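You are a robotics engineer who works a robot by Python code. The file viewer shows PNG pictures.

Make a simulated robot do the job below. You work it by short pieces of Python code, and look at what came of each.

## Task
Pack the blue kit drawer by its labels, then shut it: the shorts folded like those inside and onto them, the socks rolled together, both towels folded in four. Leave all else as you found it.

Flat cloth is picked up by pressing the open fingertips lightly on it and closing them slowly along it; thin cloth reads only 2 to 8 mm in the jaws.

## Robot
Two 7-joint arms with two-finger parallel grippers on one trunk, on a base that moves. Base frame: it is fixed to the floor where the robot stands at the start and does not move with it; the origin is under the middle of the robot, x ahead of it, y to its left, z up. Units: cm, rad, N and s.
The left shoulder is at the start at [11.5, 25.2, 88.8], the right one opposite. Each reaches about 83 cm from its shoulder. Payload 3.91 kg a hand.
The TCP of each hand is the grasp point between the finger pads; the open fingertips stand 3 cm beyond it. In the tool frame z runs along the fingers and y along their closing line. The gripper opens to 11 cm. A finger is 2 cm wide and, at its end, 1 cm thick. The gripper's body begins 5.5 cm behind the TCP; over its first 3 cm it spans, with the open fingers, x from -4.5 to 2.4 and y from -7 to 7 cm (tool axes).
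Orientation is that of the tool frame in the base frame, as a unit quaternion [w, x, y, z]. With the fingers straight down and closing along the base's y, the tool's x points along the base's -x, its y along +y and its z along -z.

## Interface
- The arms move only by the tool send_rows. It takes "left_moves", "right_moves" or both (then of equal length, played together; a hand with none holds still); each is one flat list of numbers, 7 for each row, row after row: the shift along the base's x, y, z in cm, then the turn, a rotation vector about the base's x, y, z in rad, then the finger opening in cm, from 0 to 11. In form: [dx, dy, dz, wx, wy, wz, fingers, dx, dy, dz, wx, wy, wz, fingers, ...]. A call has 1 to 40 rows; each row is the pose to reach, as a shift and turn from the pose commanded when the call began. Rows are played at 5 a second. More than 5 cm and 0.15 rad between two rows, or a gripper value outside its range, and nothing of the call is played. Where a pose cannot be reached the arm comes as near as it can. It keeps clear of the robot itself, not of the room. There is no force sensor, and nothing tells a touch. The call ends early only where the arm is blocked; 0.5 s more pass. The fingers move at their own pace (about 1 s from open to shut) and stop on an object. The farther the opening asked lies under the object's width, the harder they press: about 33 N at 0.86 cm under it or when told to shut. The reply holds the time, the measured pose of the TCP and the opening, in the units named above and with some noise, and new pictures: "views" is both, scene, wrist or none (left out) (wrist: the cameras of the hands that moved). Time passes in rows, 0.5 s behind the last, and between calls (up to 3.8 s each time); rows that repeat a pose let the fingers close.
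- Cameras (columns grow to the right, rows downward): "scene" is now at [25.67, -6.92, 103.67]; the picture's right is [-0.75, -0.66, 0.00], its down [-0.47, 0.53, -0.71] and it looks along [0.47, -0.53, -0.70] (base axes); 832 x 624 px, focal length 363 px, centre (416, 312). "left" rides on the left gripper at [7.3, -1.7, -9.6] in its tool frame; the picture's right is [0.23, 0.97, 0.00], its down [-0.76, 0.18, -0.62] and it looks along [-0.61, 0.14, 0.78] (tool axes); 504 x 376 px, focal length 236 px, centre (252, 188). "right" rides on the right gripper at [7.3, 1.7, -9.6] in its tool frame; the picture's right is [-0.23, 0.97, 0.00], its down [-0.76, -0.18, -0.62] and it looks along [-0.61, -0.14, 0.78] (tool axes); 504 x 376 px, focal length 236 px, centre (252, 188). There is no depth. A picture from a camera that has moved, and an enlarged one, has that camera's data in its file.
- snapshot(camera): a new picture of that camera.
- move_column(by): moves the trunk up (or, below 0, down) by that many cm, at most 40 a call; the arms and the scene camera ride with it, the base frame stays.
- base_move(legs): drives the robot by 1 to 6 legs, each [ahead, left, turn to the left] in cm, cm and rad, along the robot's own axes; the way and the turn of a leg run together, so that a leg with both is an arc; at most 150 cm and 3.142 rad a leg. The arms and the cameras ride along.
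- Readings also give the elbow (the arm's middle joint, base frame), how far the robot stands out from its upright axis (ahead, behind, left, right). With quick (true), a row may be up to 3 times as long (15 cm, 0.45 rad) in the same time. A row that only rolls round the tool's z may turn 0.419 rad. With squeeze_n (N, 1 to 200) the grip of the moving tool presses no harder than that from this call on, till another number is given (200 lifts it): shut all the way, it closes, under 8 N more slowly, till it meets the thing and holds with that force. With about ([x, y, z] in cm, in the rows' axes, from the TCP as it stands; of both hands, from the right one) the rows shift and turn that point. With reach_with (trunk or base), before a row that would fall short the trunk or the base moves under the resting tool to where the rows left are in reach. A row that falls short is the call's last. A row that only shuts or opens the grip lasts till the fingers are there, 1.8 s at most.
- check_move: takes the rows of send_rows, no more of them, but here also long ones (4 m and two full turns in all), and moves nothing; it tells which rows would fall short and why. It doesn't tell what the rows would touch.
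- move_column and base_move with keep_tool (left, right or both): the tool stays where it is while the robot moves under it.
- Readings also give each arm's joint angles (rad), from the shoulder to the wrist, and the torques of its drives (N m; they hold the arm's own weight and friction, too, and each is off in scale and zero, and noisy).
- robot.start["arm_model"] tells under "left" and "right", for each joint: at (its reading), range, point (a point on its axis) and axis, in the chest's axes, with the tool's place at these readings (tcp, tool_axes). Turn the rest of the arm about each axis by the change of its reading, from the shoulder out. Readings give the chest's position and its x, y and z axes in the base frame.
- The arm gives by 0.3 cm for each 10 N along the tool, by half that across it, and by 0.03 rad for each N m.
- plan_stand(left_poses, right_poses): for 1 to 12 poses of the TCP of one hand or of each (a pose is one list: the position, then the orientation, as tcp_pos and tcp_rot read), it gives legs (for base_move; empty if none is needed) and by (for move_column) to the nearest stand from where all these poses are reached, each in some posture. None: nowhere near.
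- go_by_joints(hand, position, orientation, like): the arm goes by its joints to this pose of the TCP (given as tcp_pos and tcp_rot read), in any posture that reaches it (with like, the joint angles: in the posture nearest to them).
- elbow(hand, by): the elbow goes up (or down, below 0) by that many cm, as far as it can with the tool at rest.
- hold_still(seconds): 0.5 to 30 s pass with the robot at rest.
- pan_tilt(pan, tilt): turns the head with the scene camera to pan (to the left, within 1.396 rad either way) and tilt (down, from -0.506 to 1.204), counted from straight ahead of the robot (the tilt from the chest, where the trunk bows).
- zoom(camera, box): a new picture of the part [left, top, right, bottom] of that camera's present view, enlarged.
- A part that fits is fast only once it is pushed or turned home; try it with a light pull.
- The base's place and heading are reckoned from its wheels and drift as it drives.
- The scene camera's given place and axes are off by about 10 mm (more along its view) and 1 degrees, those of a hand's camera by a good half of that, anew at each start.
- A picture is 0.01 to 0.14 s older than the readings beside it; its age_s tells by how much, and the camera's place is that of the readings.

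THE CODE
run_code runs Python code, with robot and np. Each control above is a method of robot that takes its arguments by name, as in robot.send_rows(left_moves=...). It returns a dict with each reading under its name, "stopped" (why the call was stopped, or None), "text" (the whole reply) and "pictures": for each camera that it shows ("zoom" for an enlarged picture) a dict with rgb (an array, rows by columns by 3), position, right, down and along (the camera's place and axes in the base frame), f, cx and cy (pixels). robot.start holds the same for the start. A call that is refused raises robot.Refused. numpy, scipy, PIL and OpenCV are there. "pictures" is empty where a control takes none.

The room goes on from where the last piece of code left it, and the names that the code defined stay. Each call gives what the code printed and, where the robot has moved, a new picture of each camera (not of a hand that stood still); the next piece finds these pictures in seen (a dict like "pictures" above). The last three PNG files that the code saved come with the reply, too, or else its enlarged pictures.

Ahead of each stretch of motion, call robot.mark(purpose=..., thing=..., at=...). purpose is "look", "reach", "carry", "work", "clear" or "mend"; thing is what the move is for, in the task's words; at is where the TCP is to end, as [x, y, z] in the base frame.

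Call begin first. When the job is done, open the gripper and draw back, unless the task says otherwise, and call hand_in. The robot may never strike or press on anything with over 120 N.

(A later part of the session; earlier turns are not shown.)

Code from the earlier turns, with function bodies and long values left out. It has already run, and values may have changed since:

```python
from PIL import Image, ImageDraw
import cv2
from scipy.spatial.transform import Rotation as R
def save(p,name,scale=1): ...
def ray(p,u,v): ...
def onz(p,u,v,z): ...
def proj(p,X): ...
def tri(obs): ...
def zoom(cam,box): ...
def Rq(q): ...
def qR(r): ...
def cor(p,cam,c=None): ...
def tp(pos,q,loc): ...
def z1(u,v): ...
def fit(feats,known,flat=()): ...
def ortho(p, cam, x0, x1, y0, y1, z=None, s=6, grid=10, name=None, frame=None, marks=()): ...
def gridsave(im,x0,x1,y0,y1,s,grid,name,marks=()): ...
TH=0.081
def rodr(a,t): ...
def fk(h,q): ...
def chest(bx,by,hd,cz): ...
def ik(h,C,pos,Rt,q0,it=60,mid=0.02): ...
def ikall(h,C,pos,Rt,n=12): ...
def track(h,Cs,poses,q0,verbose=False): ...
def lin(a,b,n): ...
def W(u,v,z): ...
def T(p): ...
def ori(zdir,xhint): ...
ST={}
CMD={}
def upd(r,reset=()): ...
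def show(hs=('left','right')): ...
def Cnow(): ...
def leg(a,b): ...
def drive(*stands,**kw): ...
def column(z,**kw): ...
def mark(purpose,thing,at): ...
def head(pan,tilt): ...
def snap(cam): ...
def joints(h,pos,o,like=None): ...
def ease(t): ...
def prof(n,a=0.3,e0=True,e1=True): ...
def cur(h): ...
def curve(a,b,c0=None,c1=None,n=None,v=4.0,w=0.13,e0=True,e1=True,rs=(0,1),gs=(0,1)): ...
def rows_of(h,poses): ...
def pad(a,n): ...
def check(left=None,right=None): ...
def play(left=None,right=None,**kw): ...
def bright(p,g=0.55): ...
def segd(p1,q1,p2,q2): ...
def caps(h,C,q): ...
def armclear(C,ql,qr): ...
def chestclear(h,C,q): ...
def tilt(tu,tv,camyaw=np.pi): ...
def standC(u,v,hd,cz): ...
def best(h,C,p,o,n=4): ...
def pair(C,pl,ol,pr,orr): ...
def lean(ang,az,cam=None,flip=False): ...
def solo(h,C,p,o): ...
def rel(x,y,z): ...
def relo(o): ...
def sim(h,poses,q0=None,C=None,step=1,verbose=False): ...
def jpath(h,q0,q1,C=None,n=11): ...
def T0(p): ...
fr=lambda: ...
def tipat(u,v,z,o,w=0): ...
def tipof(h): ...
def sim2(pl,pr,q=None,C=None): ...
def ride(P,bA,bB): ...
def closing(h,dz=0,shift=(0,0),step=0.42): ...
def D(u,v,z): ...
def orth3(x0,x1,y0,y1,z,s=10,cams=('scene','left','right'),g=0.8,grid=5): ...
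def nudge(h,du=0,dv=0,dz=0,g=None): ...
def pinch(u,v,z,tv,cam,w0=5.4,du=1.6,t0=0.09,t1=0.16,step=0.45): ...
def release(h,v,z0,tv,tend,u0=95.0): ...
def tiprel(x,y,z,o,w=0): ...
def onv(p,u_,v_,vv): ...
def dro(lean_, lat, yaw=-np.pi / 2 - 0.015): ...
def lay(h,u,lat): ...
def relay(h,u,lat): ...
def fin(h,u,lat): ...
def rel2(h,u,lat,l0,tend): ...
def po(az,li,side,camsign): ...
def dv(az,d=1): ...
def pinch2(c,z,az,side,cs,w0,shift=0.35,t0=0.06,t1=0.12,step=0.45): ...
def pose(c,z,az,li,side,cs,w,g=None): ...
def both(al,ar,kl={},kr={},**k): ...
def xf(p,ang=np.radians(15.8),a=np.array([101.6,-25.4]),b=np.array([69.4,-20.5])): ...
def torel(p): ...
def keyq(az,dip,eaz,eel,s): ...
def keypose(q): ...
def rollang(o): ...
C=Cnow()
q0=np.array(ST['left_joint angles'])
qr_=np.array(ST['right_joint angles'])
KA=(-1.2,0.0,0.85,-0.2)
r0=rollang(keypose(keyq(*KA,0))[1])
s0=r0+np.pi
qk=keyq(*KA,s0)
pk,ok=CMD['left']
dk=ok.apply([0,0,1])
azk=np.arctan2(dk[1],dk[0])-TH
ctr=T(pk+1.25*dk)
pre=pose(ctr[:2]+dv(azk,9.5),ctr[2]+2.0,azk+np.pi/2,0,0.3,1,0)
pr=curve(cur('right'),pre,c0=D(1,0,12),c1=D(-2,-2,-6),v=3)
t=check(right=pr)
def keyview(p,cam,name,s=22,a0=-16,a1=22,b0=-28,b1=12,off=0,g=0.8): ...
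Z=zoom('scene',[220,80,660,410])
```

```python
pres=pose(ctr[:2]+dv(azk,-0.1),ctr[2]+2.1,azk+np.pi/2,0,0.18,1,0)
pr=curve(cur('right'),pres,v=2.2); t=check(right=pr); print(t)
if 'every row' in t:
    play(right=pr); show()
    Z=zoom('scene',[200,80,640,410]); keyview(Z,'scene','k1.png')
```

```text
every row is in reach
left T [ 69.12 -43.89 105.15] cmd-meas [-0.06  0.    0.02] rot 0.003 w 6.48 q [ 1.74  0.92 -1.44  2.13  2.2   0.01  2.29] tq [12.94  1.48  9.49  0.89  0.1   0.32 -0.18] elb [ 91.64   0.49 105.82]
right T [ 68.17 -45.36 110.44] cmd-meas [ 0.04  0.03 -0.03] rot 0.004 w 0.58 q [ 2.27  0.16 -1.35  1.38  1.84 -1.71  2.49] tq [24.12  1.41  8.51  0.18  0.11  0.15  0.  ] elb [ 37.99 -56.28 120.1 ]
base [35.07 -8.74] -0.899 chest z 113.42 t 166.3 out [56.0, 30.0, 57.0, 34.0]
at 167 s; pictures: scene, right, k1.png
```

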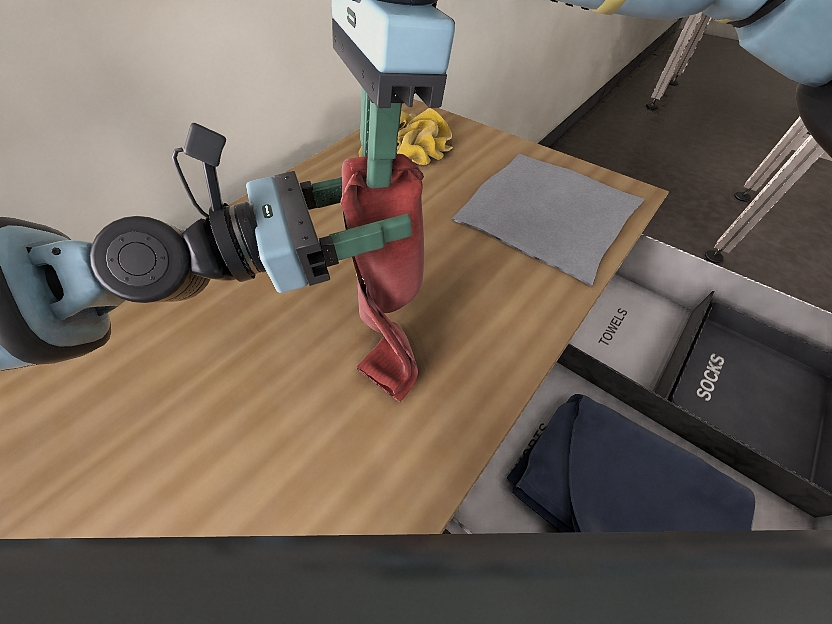

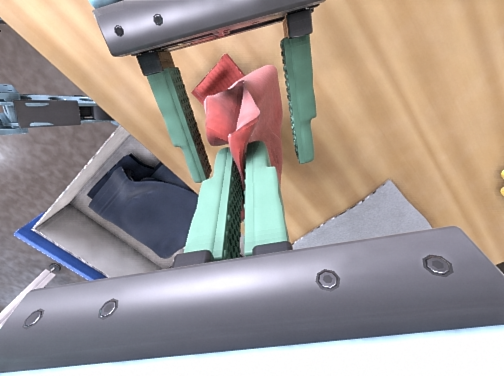

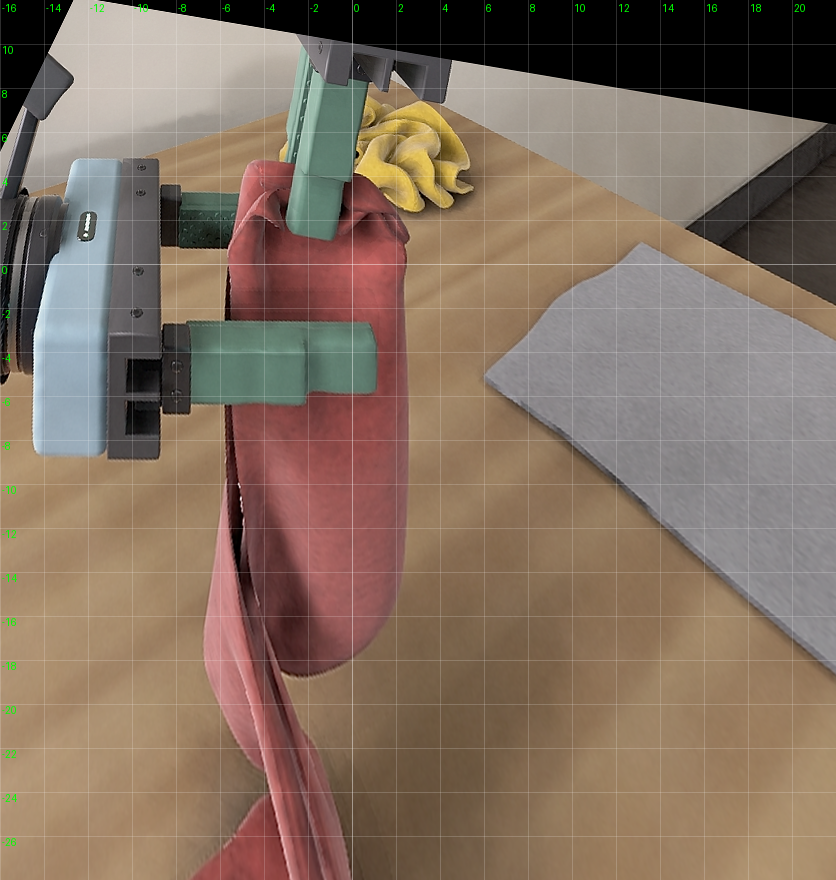

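```python
a=cur('left'); mark('work','socks',a[0])
play(left=[(a[0],a[1],w) for w in (5,3.5,2,0.8,0,0)],squeeze_n=200); show(['left'])
if ST['left_gripper_width']>0.3:
    a=cur('right'); b=(a[0],a[1],3.0); w1=pose(ctr[:2]+dv(azk,12),ctr[2]+6,azk+np.pi/2,0,0.4,1,0,8.0)
    pr=[(a[0],a[1],1.6),b]+curve(b,w1,c0=D(0,0,6)+1.0*dk,c1=-5*dk+D(0,0,2),v=3.5,gs=(0.3,1))
    t=check(right=pr); print(t)
    if 'every row' in t:
        mark('clear','socks',w1[0]); play(right=pr)
        K1=(-1.2,0.1,0.85,-0.02); q1=keyq(*K1,-1.3); p1,o1=keypose(q1); print(q1,T(p1))
        qa=np.array(ST['left_joint angles']); print(min(armclear(C,qa+(q1-qa)*t_,np.array(ST['right_joint angles'])) for t_ in np.linspace(0,1,25)))
        Z=zoom('scene',[200,80,640,410]); keyview(Z,'scene','k1.png')
```

```text
left T [ 69.11 -43.91 105.14] cmd-meas [-0.06  0.02  0.03] rot 0.003 w 0.41 q [ 1.74  0.92 -1.44  2.13  2.2   0.01  2.29] tq [12.93  1.44  9.19  0.55  0.1   0.31 -0.2 ] elb [ 91.64   0.49 105.82]
base [35.07 -8.74] -0.899 chest z 113.42 t 174.3 out [56.0, 30.0, 57.0, 34.0]
every row is in reach
[ 2.04  0.94 -1.68  2.13 -0.63  0.   -0.67] [ 69.94 -43.73 106.58]
9.66483503520615
at 177 s; pictures: scene, right, left, k1.png
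```

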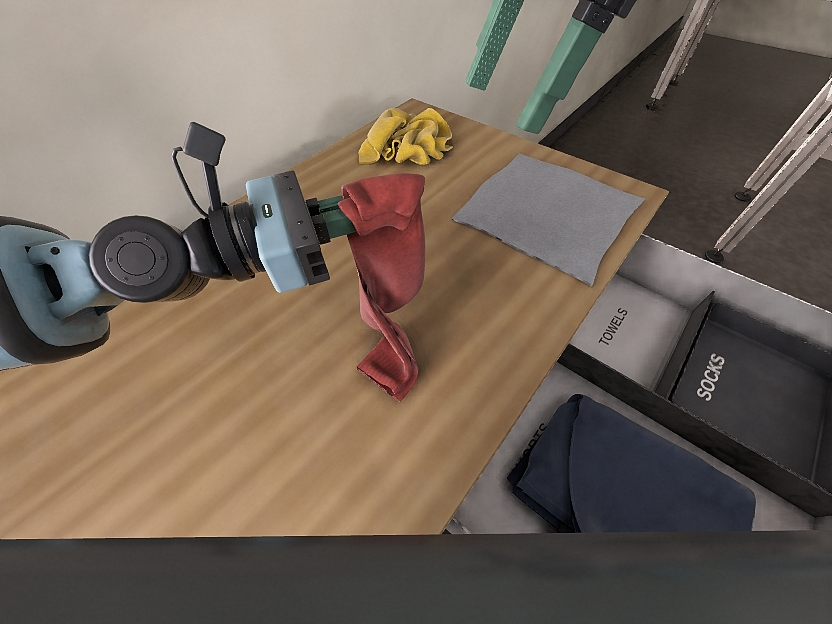

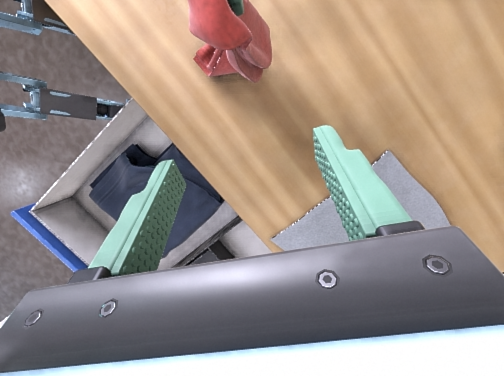

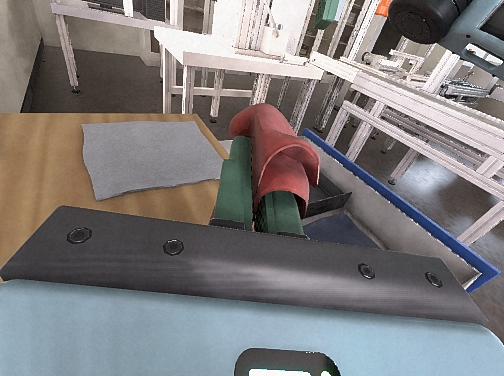

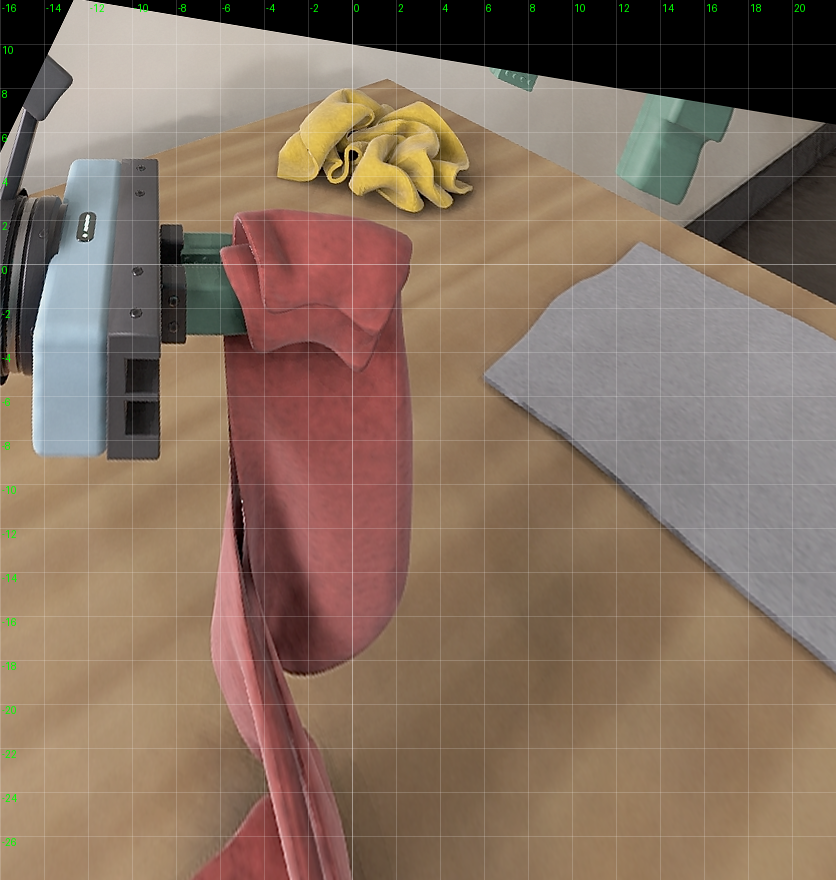

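```python
mark('work','socks',p1); joints('left',p1,o1,q1); show(['left'])
Z=zoom('scene',[200,80,640,410]); keyview(Z,'scene','k1.png')
```

```text
left T [ 69.97 -43.71 106.58] cmd-meas [0. 0. 0.] rot 0.0 w 0.41 q [ 2.05  0.94 -1.7   2.14 -0.72 -0.01 -0.58] tq [14.14 -0.67  9.37 -1.05  0.07 -0.95 -0.27] elb [ 92.35   0.44 112.08]
base [35.07 -8.74] -0.899 chest z 113.47 t 181.6 out [62.0, 30.0, 57.0, 44.0]
at 182 s; pictures: scene, left, k1.png
```

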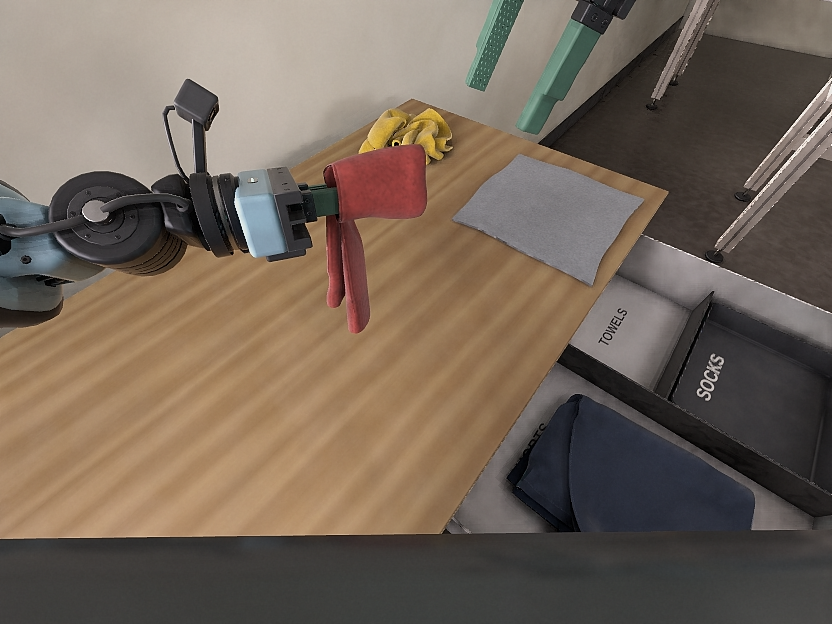

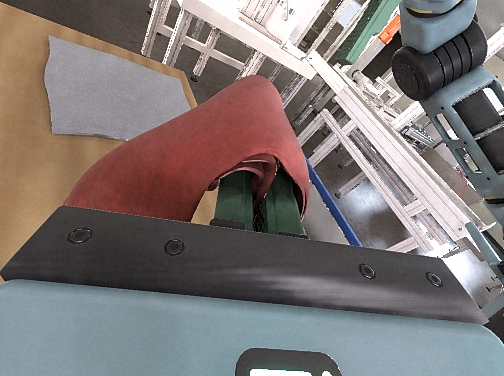

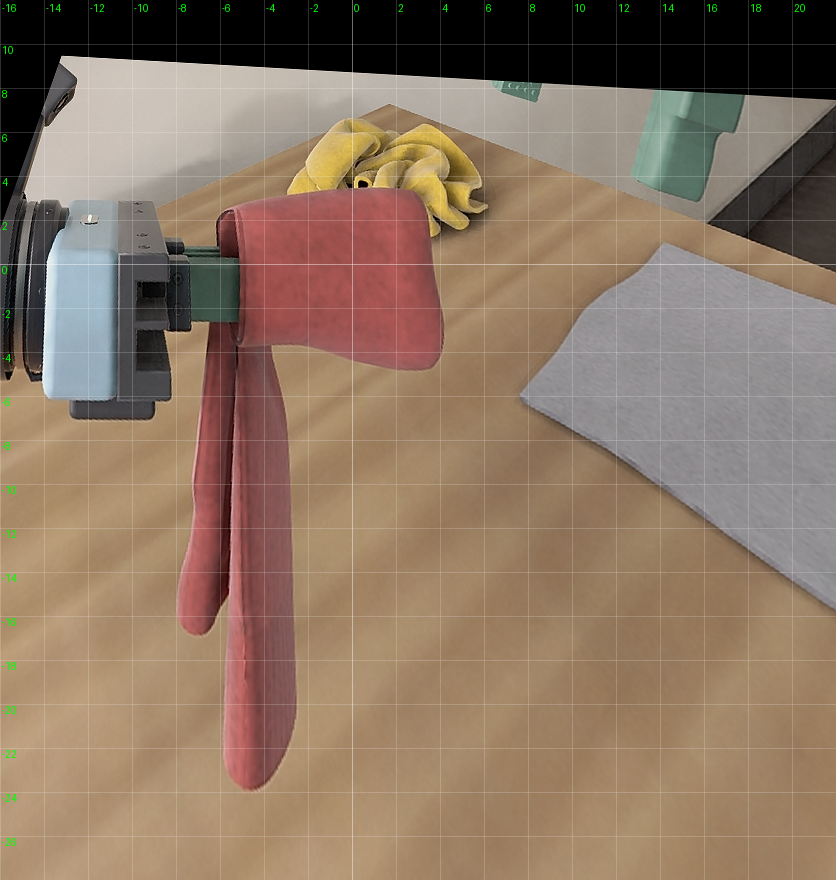

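```python
save(snap('right'),'z1.png',1.5)
for K in ((-1.2,0.45,0.85,0.4),(-1.2,0.55,0.8,0.42),(-1.25,0.6,0.7,0.42),(-1.2,0.65,0.6,0.45)):
    q=keyq(*K,-2.5); p,o=keypose(q); print(K,q,torel(p),T(p),round(rollang(o),2),round(rollang(keypose(keyq(*K,-5.7))[1]),2),armclear(C,q,np.array(ST['right_joint angles'])))
print(rollang(Rq(ST['left_tcp_rot'])))
```

```text
(-1.2, 0.45, 0.85, 0.4) [ 2.71  0.83 -2.34  2.25 -1.22  0.   -1.28] [ 45.72   7.65 104.36] [ 69.51 -39.76 104.36] -2.01 1.19 14.118407190120347
(-1.2, 0.55, 0.8, 0.42) [ 2.71  0.77 -2.43  2.23 -1.22  0.   -1.28] [ 45.81   8.62 100.53] [ 70.33 -39.23 100.53] -2.04 1.17 17.11235029967747
(-1.25, 0.6, 0.7, 0.42) [ 2.67  0.69 -2.42  2.19 -1.22  0.   -1.28] [45.52  6.8  98.41] [ 68.72 -40.13  98.41] -2.04 1.16 16.2785589010288
(-1.2, 0.65, 0.6, 0.45) [ 2.66  0.59 -2.44  2.1  -1.22  0.   -1.28] [48.39  6.17 97.47] [ 70.01 -42.78  97.47] -1.96 1.24 14.738582301232906
2.793165224715575
at 182 s; pictures: z1.png
```

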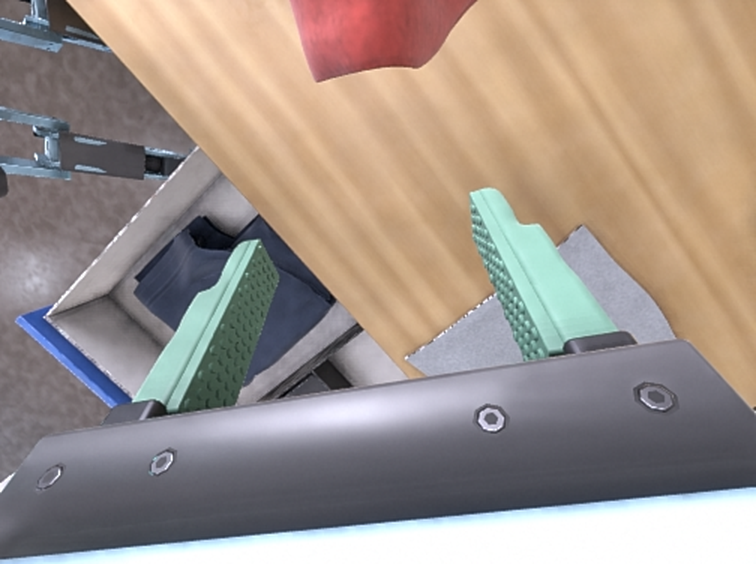

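```python
K2=(-1.2,0.55,0.8,0.48); q2=keyq(*K2,-1.9); p2,o2=keypose(q2); print(q2,T(p2))
mark('work','socks',p2); joints('left',p2,o2,q2); show(['left'])
Z=zoom('scene',[160,80,600,410]); keyview(Z,'scene','k1.png'); save(zoom('scene',[250,130,490,370]),'z1.png')
```

```text
[ 2.79  0.75 -2.44  2.25 -0.93  0.   -0.97] [ 69.38 -39.21 102.5 ]
left T [ 69.34 -39.24 102.47] cmd-meas [0. 0. 0.] rot 0.0 w 0.41 q [ 2.79  0.74 -2.45  2.25 -1.01 -0.01 -0.89] tq [13.12 -3.58  7.18 -3.5   0.17 -1.28 -0.25] elb [ 88.31  -0.95 128.08]
base [35.07 -8.74] -0.899 chest z 113.47 t 184.6 out [62.0, 30.0, 54.0, 44.0]
at 186 s; pictures: scene, left, k1.png, z1.png
```

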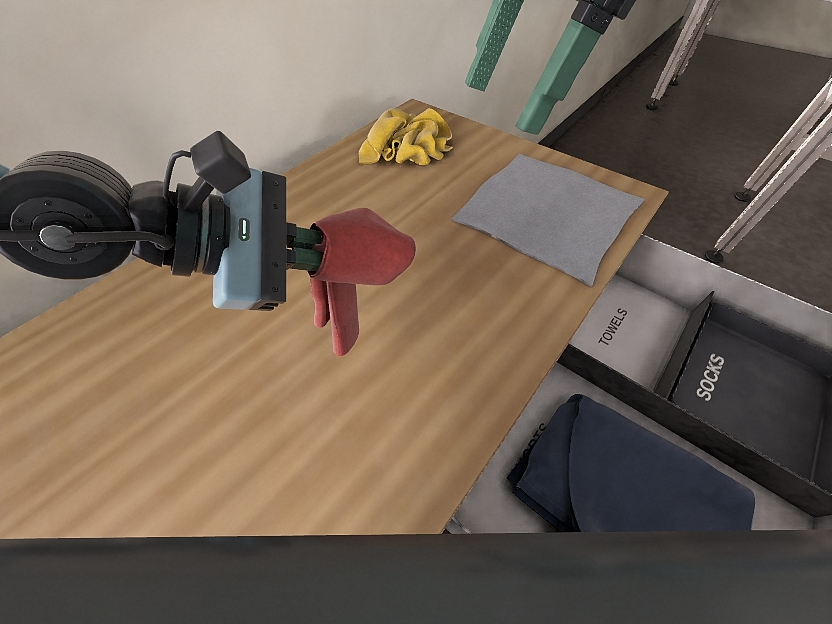

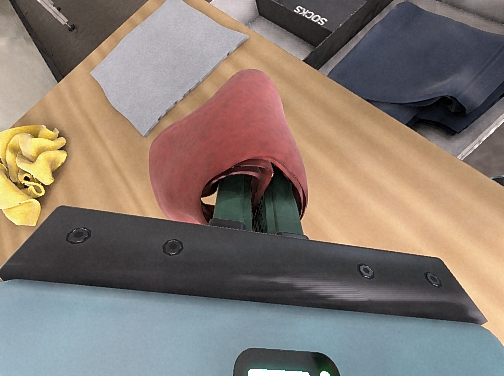

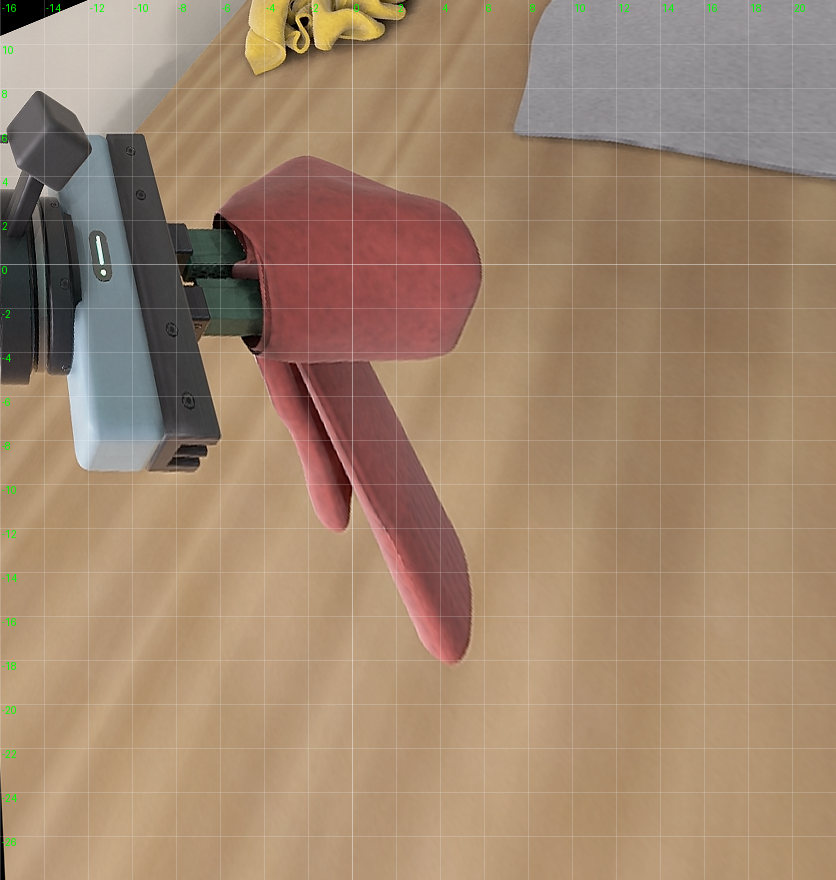

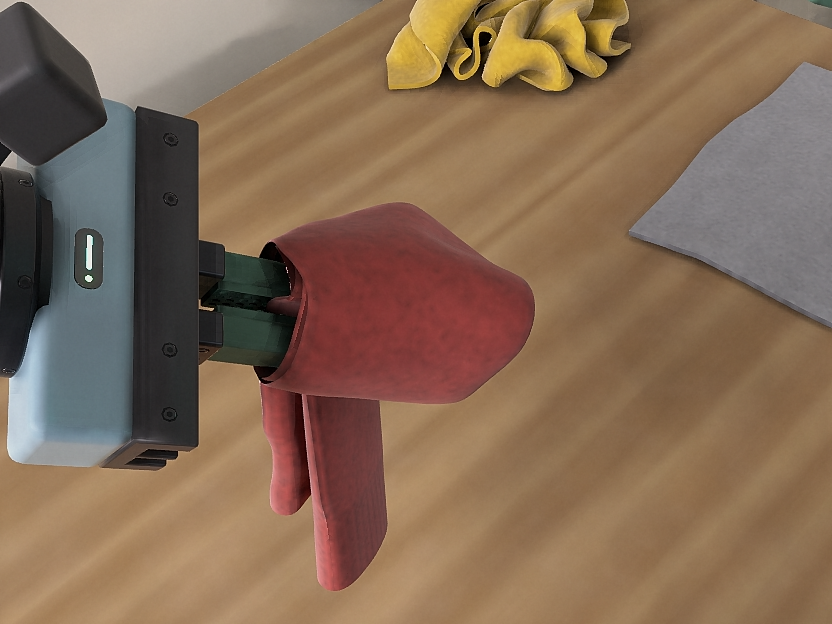

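```python
q3=keyq(*K2,-3.8); p3,o3=keypose(q3)
joints('left',p3,o3,q3); show(['left'])
Z=zoom('scene',[160,80,600,410]); keyview(Z,'scene','k1.png'); save(zoom('scene',[250,130,490,370]),'z1.png')
```

```text
left T [ 69.37 -39.21 102.5 ] cmd-meas [0. 0. 0.] rot 0.0 w 0.41 q [ 2.77  0.76 -2.42  2.25 -1.83  0.02 -1.97] tq [12.99 -3.48  7.72 -3.91  0.13 -1.26 -0.24] elb [ 88.62  -0.79 127.59]
base [35.07 -8.74] -0.899 chest z 113.51 t 193.2 out [62.0, 30.0, 54.0, 44.0]
at 194 s; pictures: scene, left, k1.png, z1.png
```

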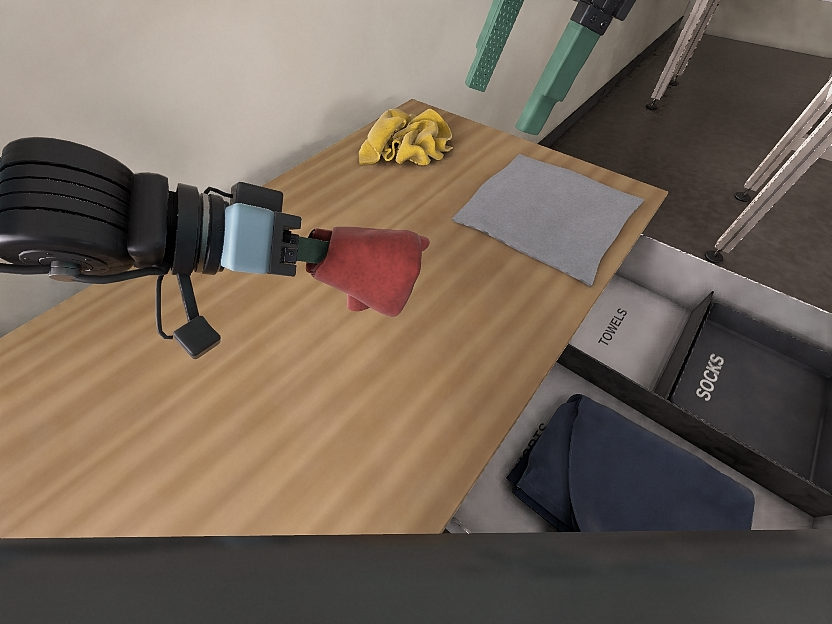

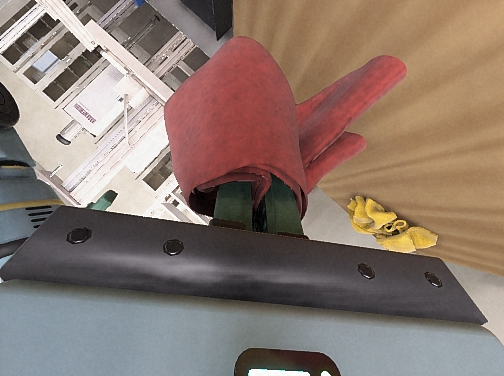

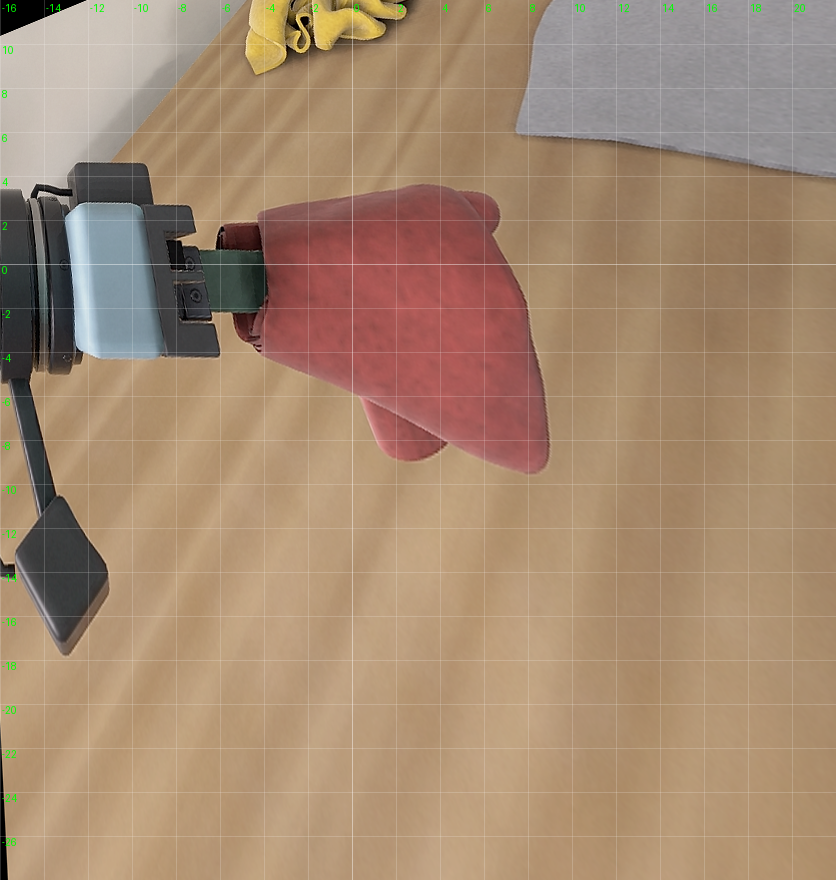

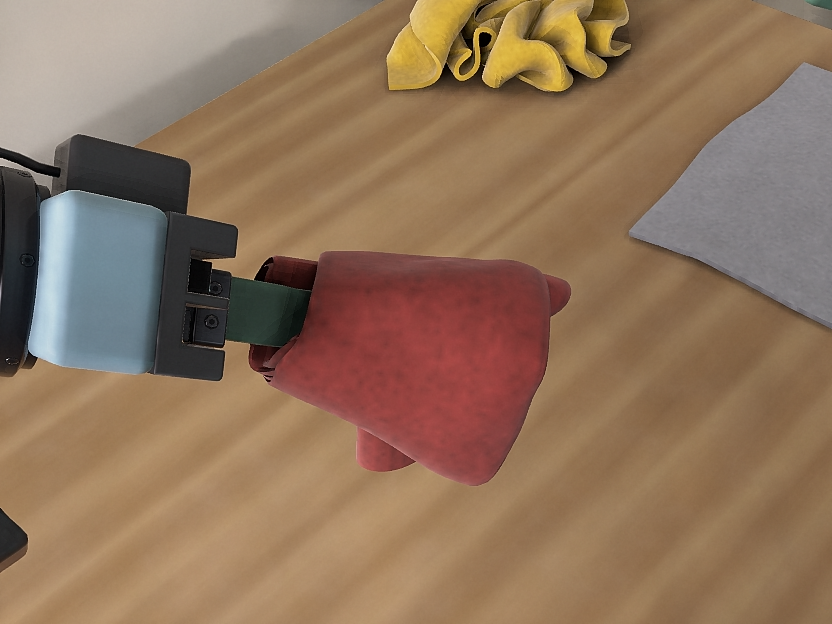

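```python
K4=(-1.2,0.5,0.8,0.46); q4=keyq(*K4,-5.68); p4,o4=keypose(q4); print(q4)
joints('left',p4,o4,q4); show(['left'])
Z=zoom('scene',[160,80,600,410]); keyview(Z,'scene','k1.png'); save(zoom('scene',[250,130,490,370]),'z1.png')
```

```text
[ 2.76  0.76 -2.38  2.23 -2.77  0.   -2.91]
left T [ 69.05 -40.29 104.06] cmd-meas [0. 0. 0.] rot 0.0 w 0.41 q [ 2.75  0.76 -2.37  2.23 -2.77  0.01 -2.91] tq [12.69 -3.17  8.26 -4.15  0.01 -0.52 -0.37] elb [ 88.84  -0.9  127.2 ]
base [35.07 -8.74] -0.899 chest z 113.51 t 195.8 out [62.0, 30.0, 55.0, 44.0]
at 196 s; pictures: scene, left, k1.png, z1.png
```

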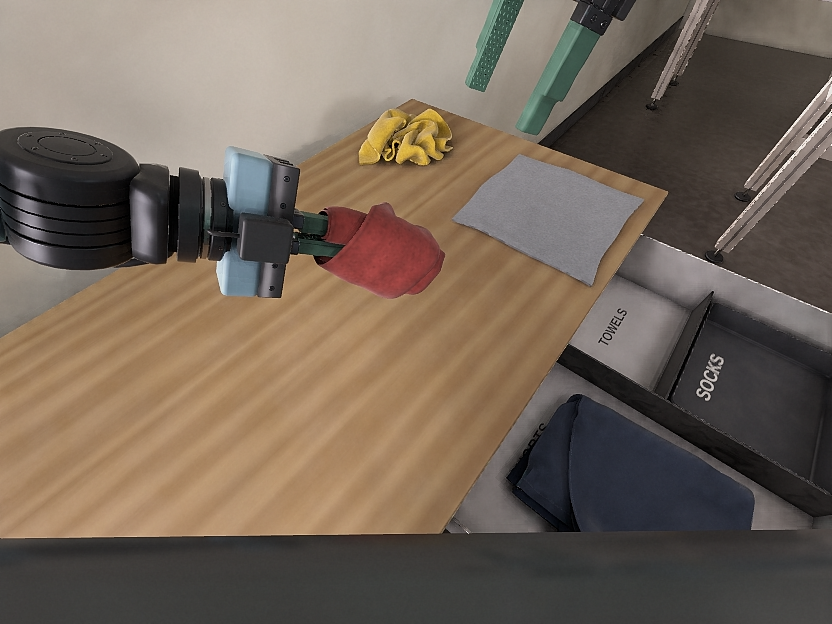

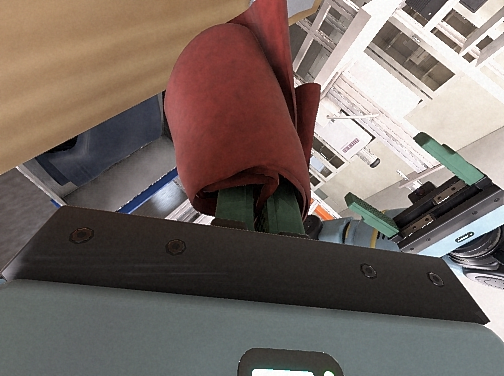

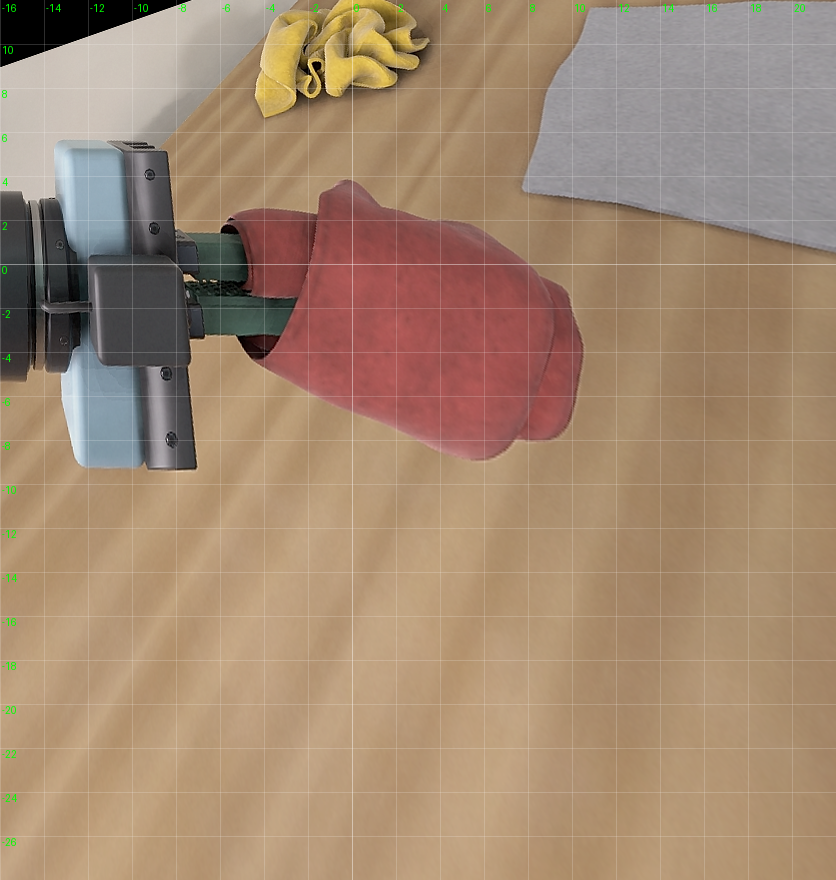

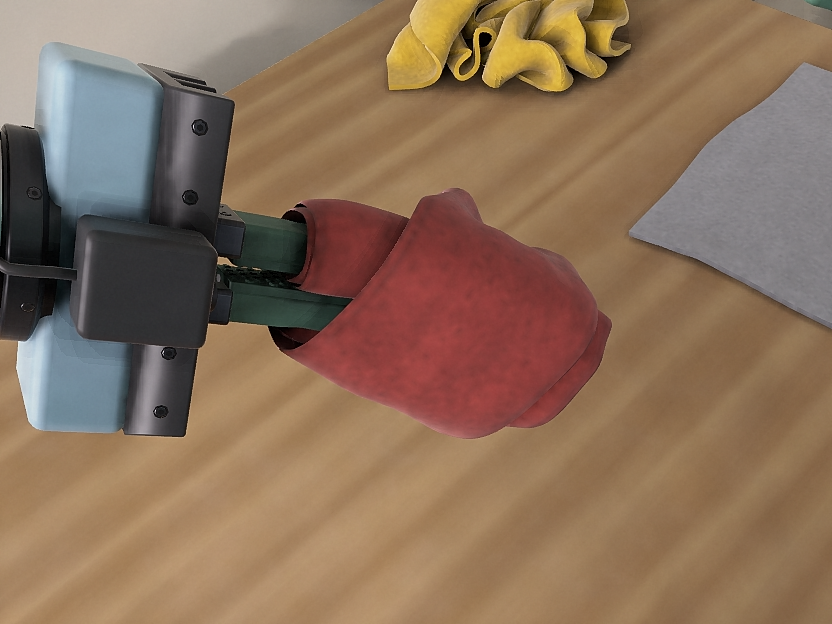

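```python
K5=(-1.2,0.25,0.83,0.15); q5=keyq(*K5,-2.3); p5,o5=keypose(q5); print(q5,T(p5))
qa=np.array(ST['left_joint angles']); print(min(armclear(C,qa+(q5-qa)*t_,np.array(ST['right_joint angles'])) for t_ in np.linspace(0,1,25)))
mark('mend','socks',p5); joints('left',p5,o5,q5); show(['left'])
Z=zoom('scene',[160,80,600,410]); keyview(Z,'scene','k1.png'); save(zoom('scene',[250,110,490,350]),'z1.png')
```

```text
[ 2.33  0.9  -1.98  2.14 -1.12  0.   -1.18] [ 70.17 -43.3  105.25]
10.884742628832846
left T [ 70.1  -43.33 105.26] cmd-meas [0. 0. 0.] rot 0.0 w 0.41 q [ 2.34  0.89 -1.99  2.14 -1.1  -0.01 -1.2 ] tq [13.51 -1.5   8.81 -1.82  0.13 -1.25 -0.17] elb [ 91.89  -0.25 117.7 ]
base [35.07 -8.74] -0.899 chest z 113.43 t 199.5 out [62.0, 30.0, 57.0, 44.0]
at 201 s; pictures: scene, left, k1.png, z1.png
```

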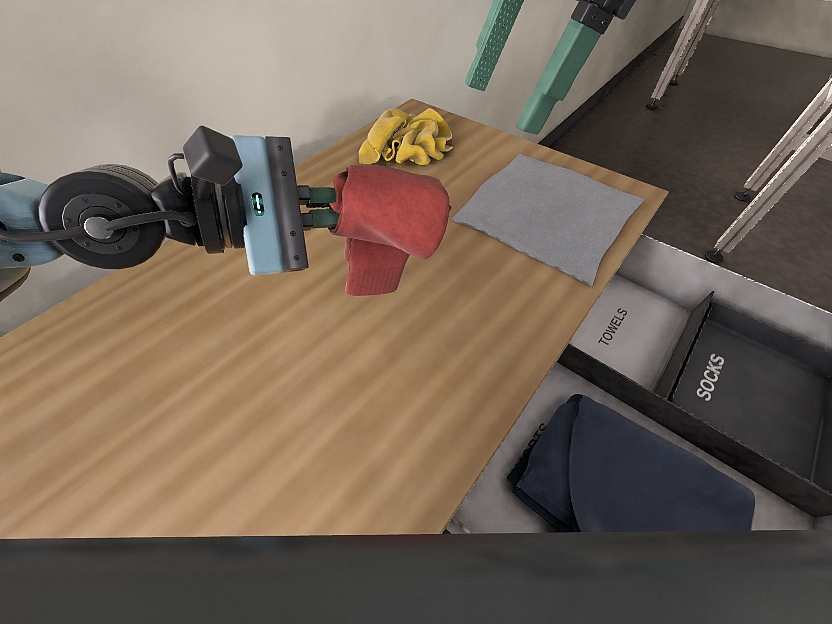

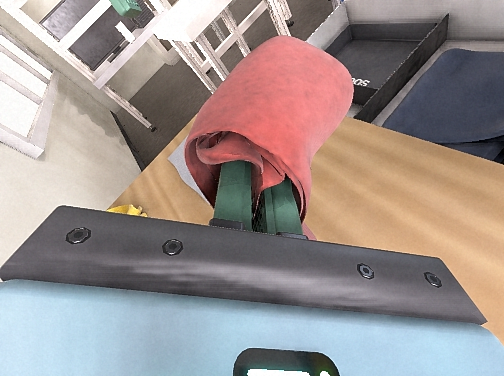

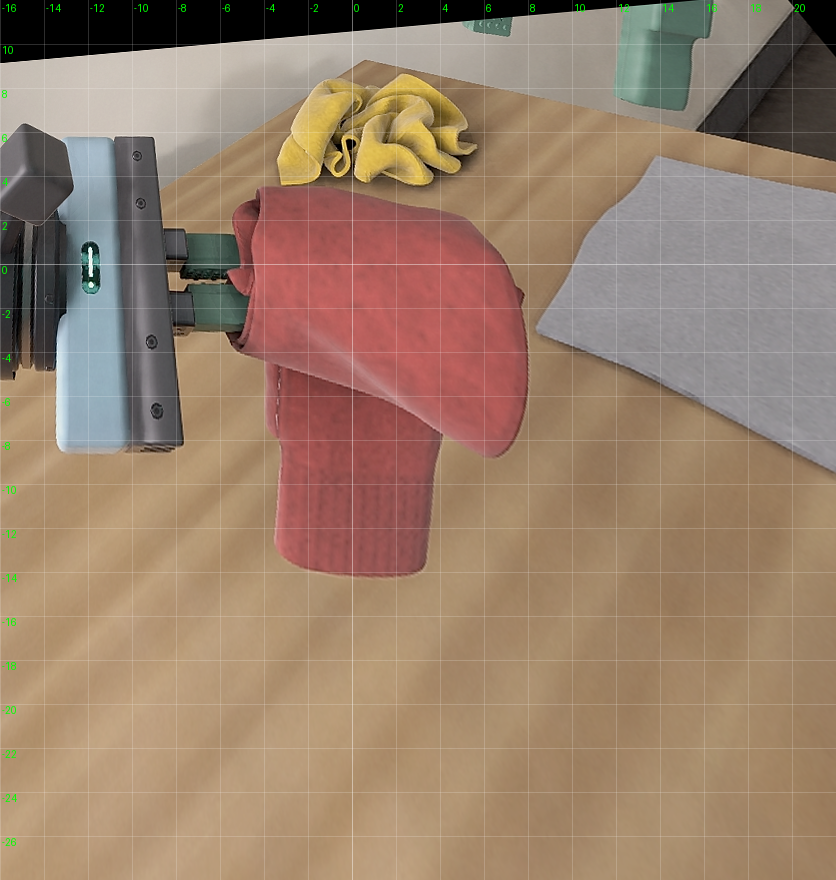

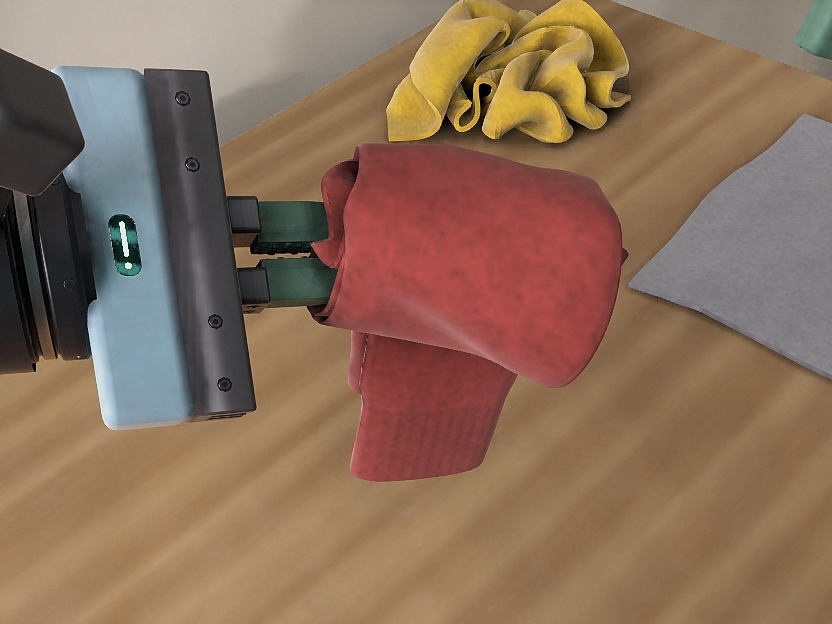

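```python
K6=(-1.2,0.05,0.85,-0.05); q6=keyq(*K6,-5.68); p6,o6=keypose(q6); print(q6,T(p6))
qa=np.array(ST['left_joint angles']); print(min(armclear(C,qa+(q6-qa)*t_,np.array(ST['right_joint angles'])) for t_ in np.linspace(0,1,25)))
mark('work','socks',p6); joints('left',p6,o6,q6); show(['left'])
Z=zoom('scene',[160,40,600,370]); keyview(Z,'scene','k1.png'); save(zoom('scene',[250,90,490,330]),'z1.png')
```

```text
[ 1.99  0.93 -1.6   2.14 -2.77  0.   -2.91] [ 69.81 -43.9  108.04]
8.919599459748467
Traceback (most recent call last):
  File "code82", line 4, in <module>
    mark('work','socks',p6); joints('left',p6,o6,q6); show(['left'])
                             ~~~~~~^^^^^^^^^^^^^^^^^
  File "code14", line 5, in joints
    return upd(robot.go_by_joints(hand=h,position=[float(a) for a in pos],orientation=qR(o),**kw),(h,))
               ~~~~~~~~~~~~~~~~~~^^^^^^^^^^^^^^^^^^^^^^^^^^^^^^^^^^^^^^^^^^^^^^^^^^^^^^^^^^^^^^^^
Refused: it found no way there; nothing moved
at 202 s; pictures: scene
```

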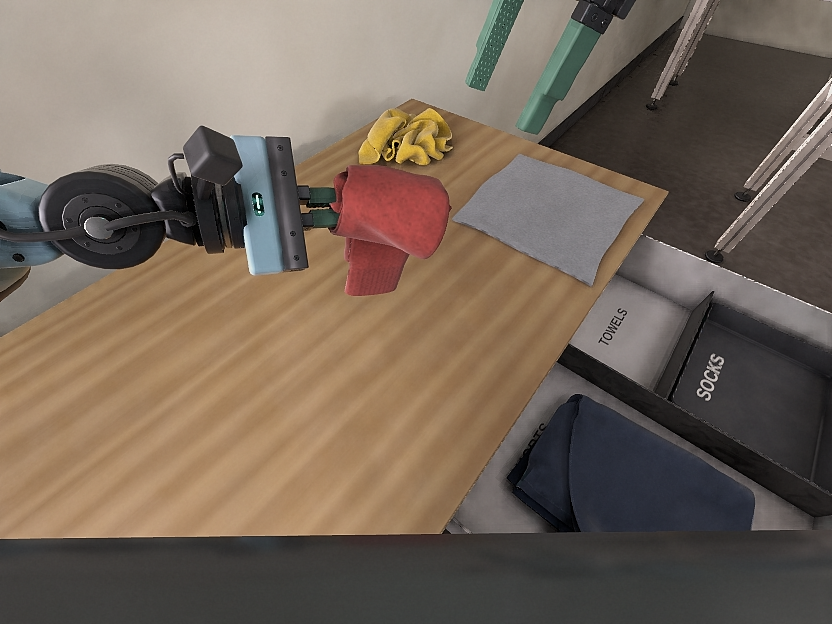

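```python
K6=(-1.2,0.05,0.87,-0.1); q6=keyq(*K6,-4.2); p6,o6=keypose(q6); print(q6,T(p6))
joints('left',p6,o6,q6); show(['left'])
Z=zoom('scene',[160,40,600,370]); keyview(Z,'scene','k1.png'); save(zoom('scene',[250,90,490,330]),'z1.png')
```

```text
[ 1.9   0.95 -1.56  2.15 -2.05  0.   -2.15] [ 69.7  -43.21 106.2 ]
left T [ 69.74 -43.23 106.17] cmd-meas [0. 0. 0.] rot 0.0 w 0.41 q [ 1.91  0.95 -1.58  2.15 -2.07 -0.01 -2.13] tq [13.49  0.29  9.03 -0.96  0.08 -1.46 -0.23] elb [ 92.21   1.15 109.4 ]
base [35.07 -8.74] -0.899 chest z 113.44 t 204.0 out [62.0, 30.0, 57.0, 44.0]
at 205 s; pictures: scene, left, k1.png, z1.png
```

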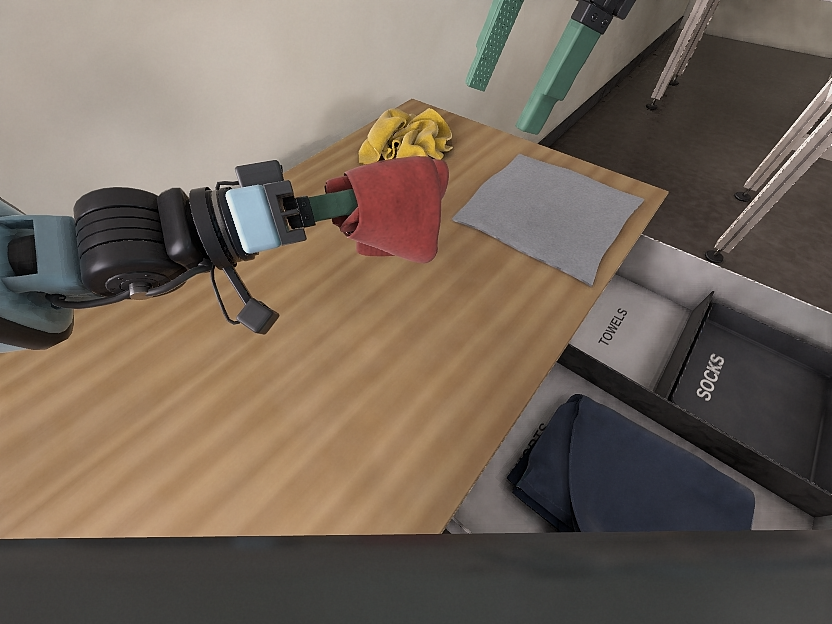

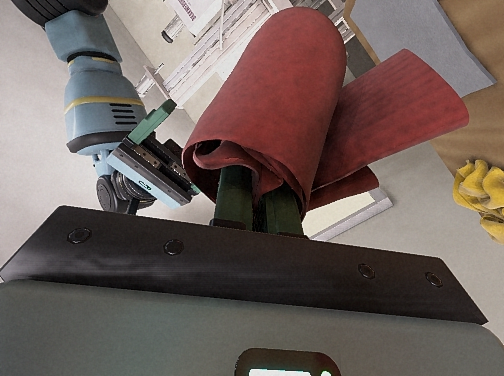

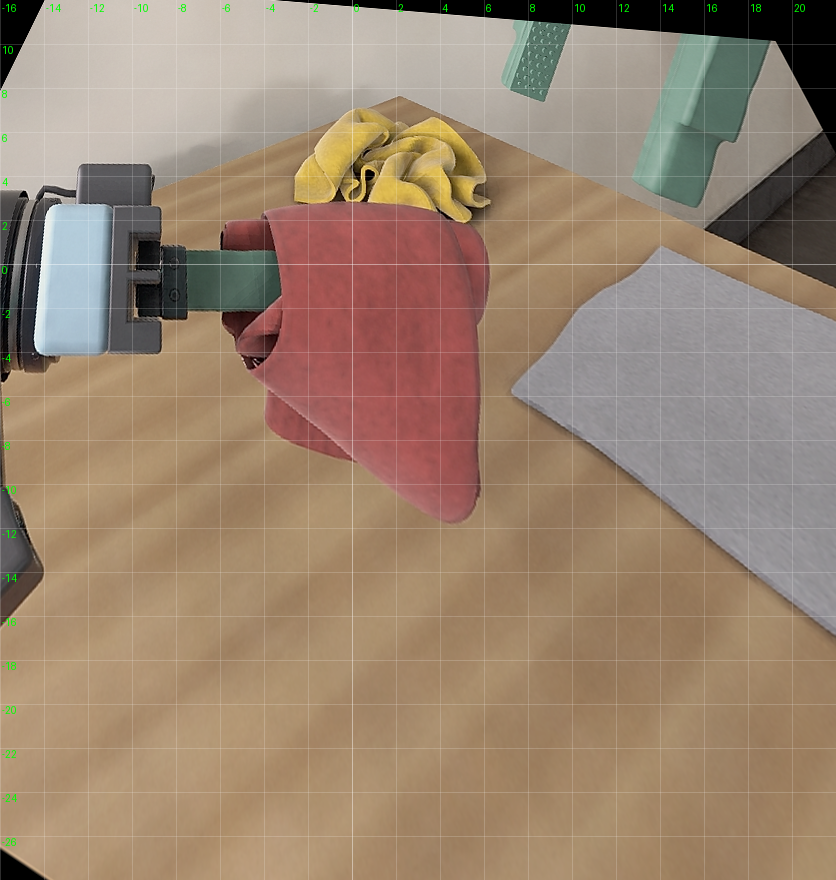

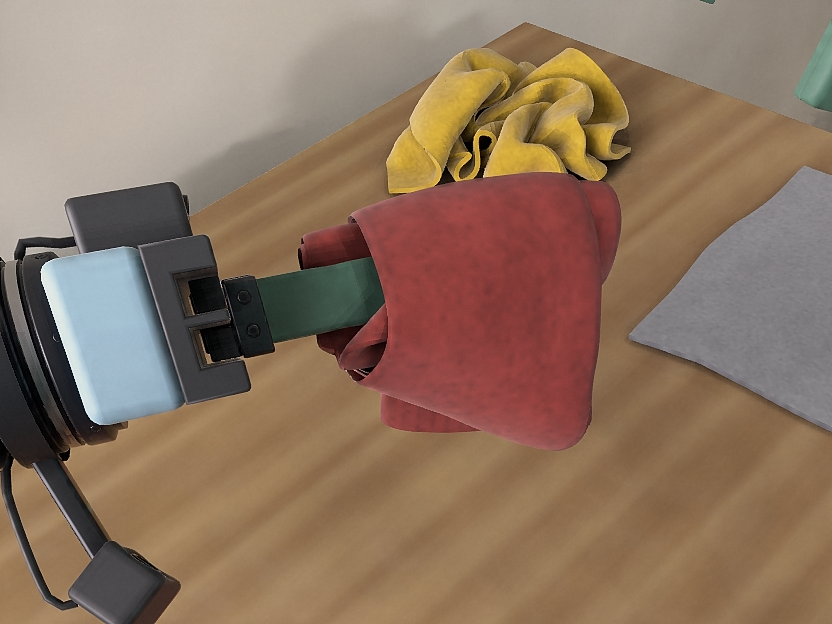

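```python
K7=(-1.2,-0.1,0.9,-0.3); q7=keyq(*K7,-5.55); p7,o7=keypose(q7); print(q7,T(p7),rollang(o7))
joints('left',p7,o7,q7); show(['left'])
Z=zoom('scene',[160,40,600,370]); keyview(Z,'scene','k1.png'); save(zoom('scene',[250,90,490,330]),'z1.png')
```

```text
[ 1.55  0.93 -1.25  2.2  -2.71  0.   -2.84] [ 68.34 -42.09 106.68] 0.5476922243202245
Traceback (most recent call last):
  File "code84", line 3, in <module>
    joints('left',p7,o7,q7); show(['left'])
    ~~~~~~^^^^^^^^^^^^^^^^^
  File "code14", line 5, in joints
    return upd(robot.go_by_joints(hand=h,position=[float(a) for a in pos],orientation=qR(o),**kw),(h,))
               ~~~~~~~~~~~~~~~~~~^^^^^^^^^^^^^^^^^^^^^^^^^^^^^^^^^^^^^^^^^^^^^^^^^^^^^^^^^^^^^^^^
Refused: it found no way there; nothing moved
at 205 s; pictures: scene
```

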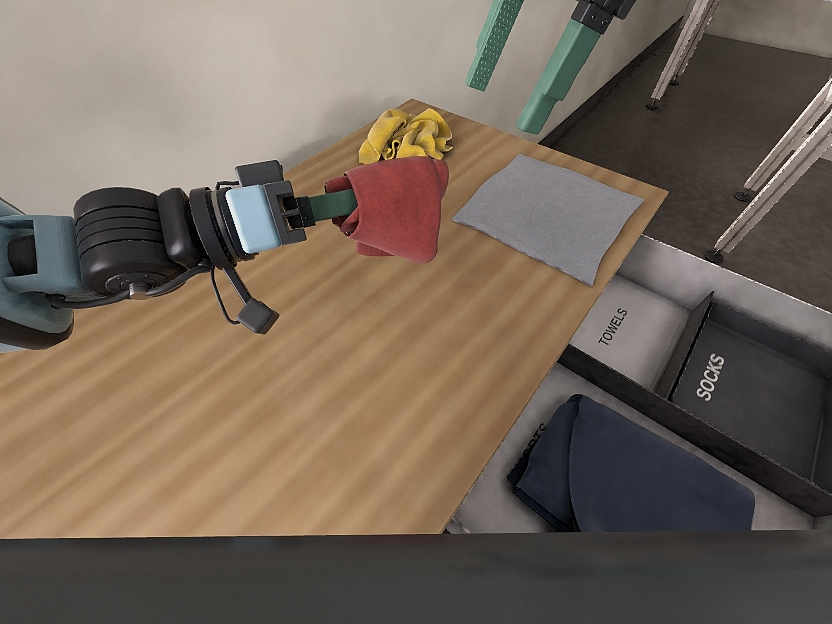

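```python
a=cur('left')
def rollrows(ang,n):
    return [(a[0],a[1]*R.from_rotvec([0,0,ang*f]),0) for f in prof(n)]
for ang in (1.45,1.2,0.8): print(ang,check(left=rollrows(ang,8)))
```

```text
1.45 every row is in reach
1.2 every row is in reach
0.8 every row is in reach
at 205 s; pictures: scene
```

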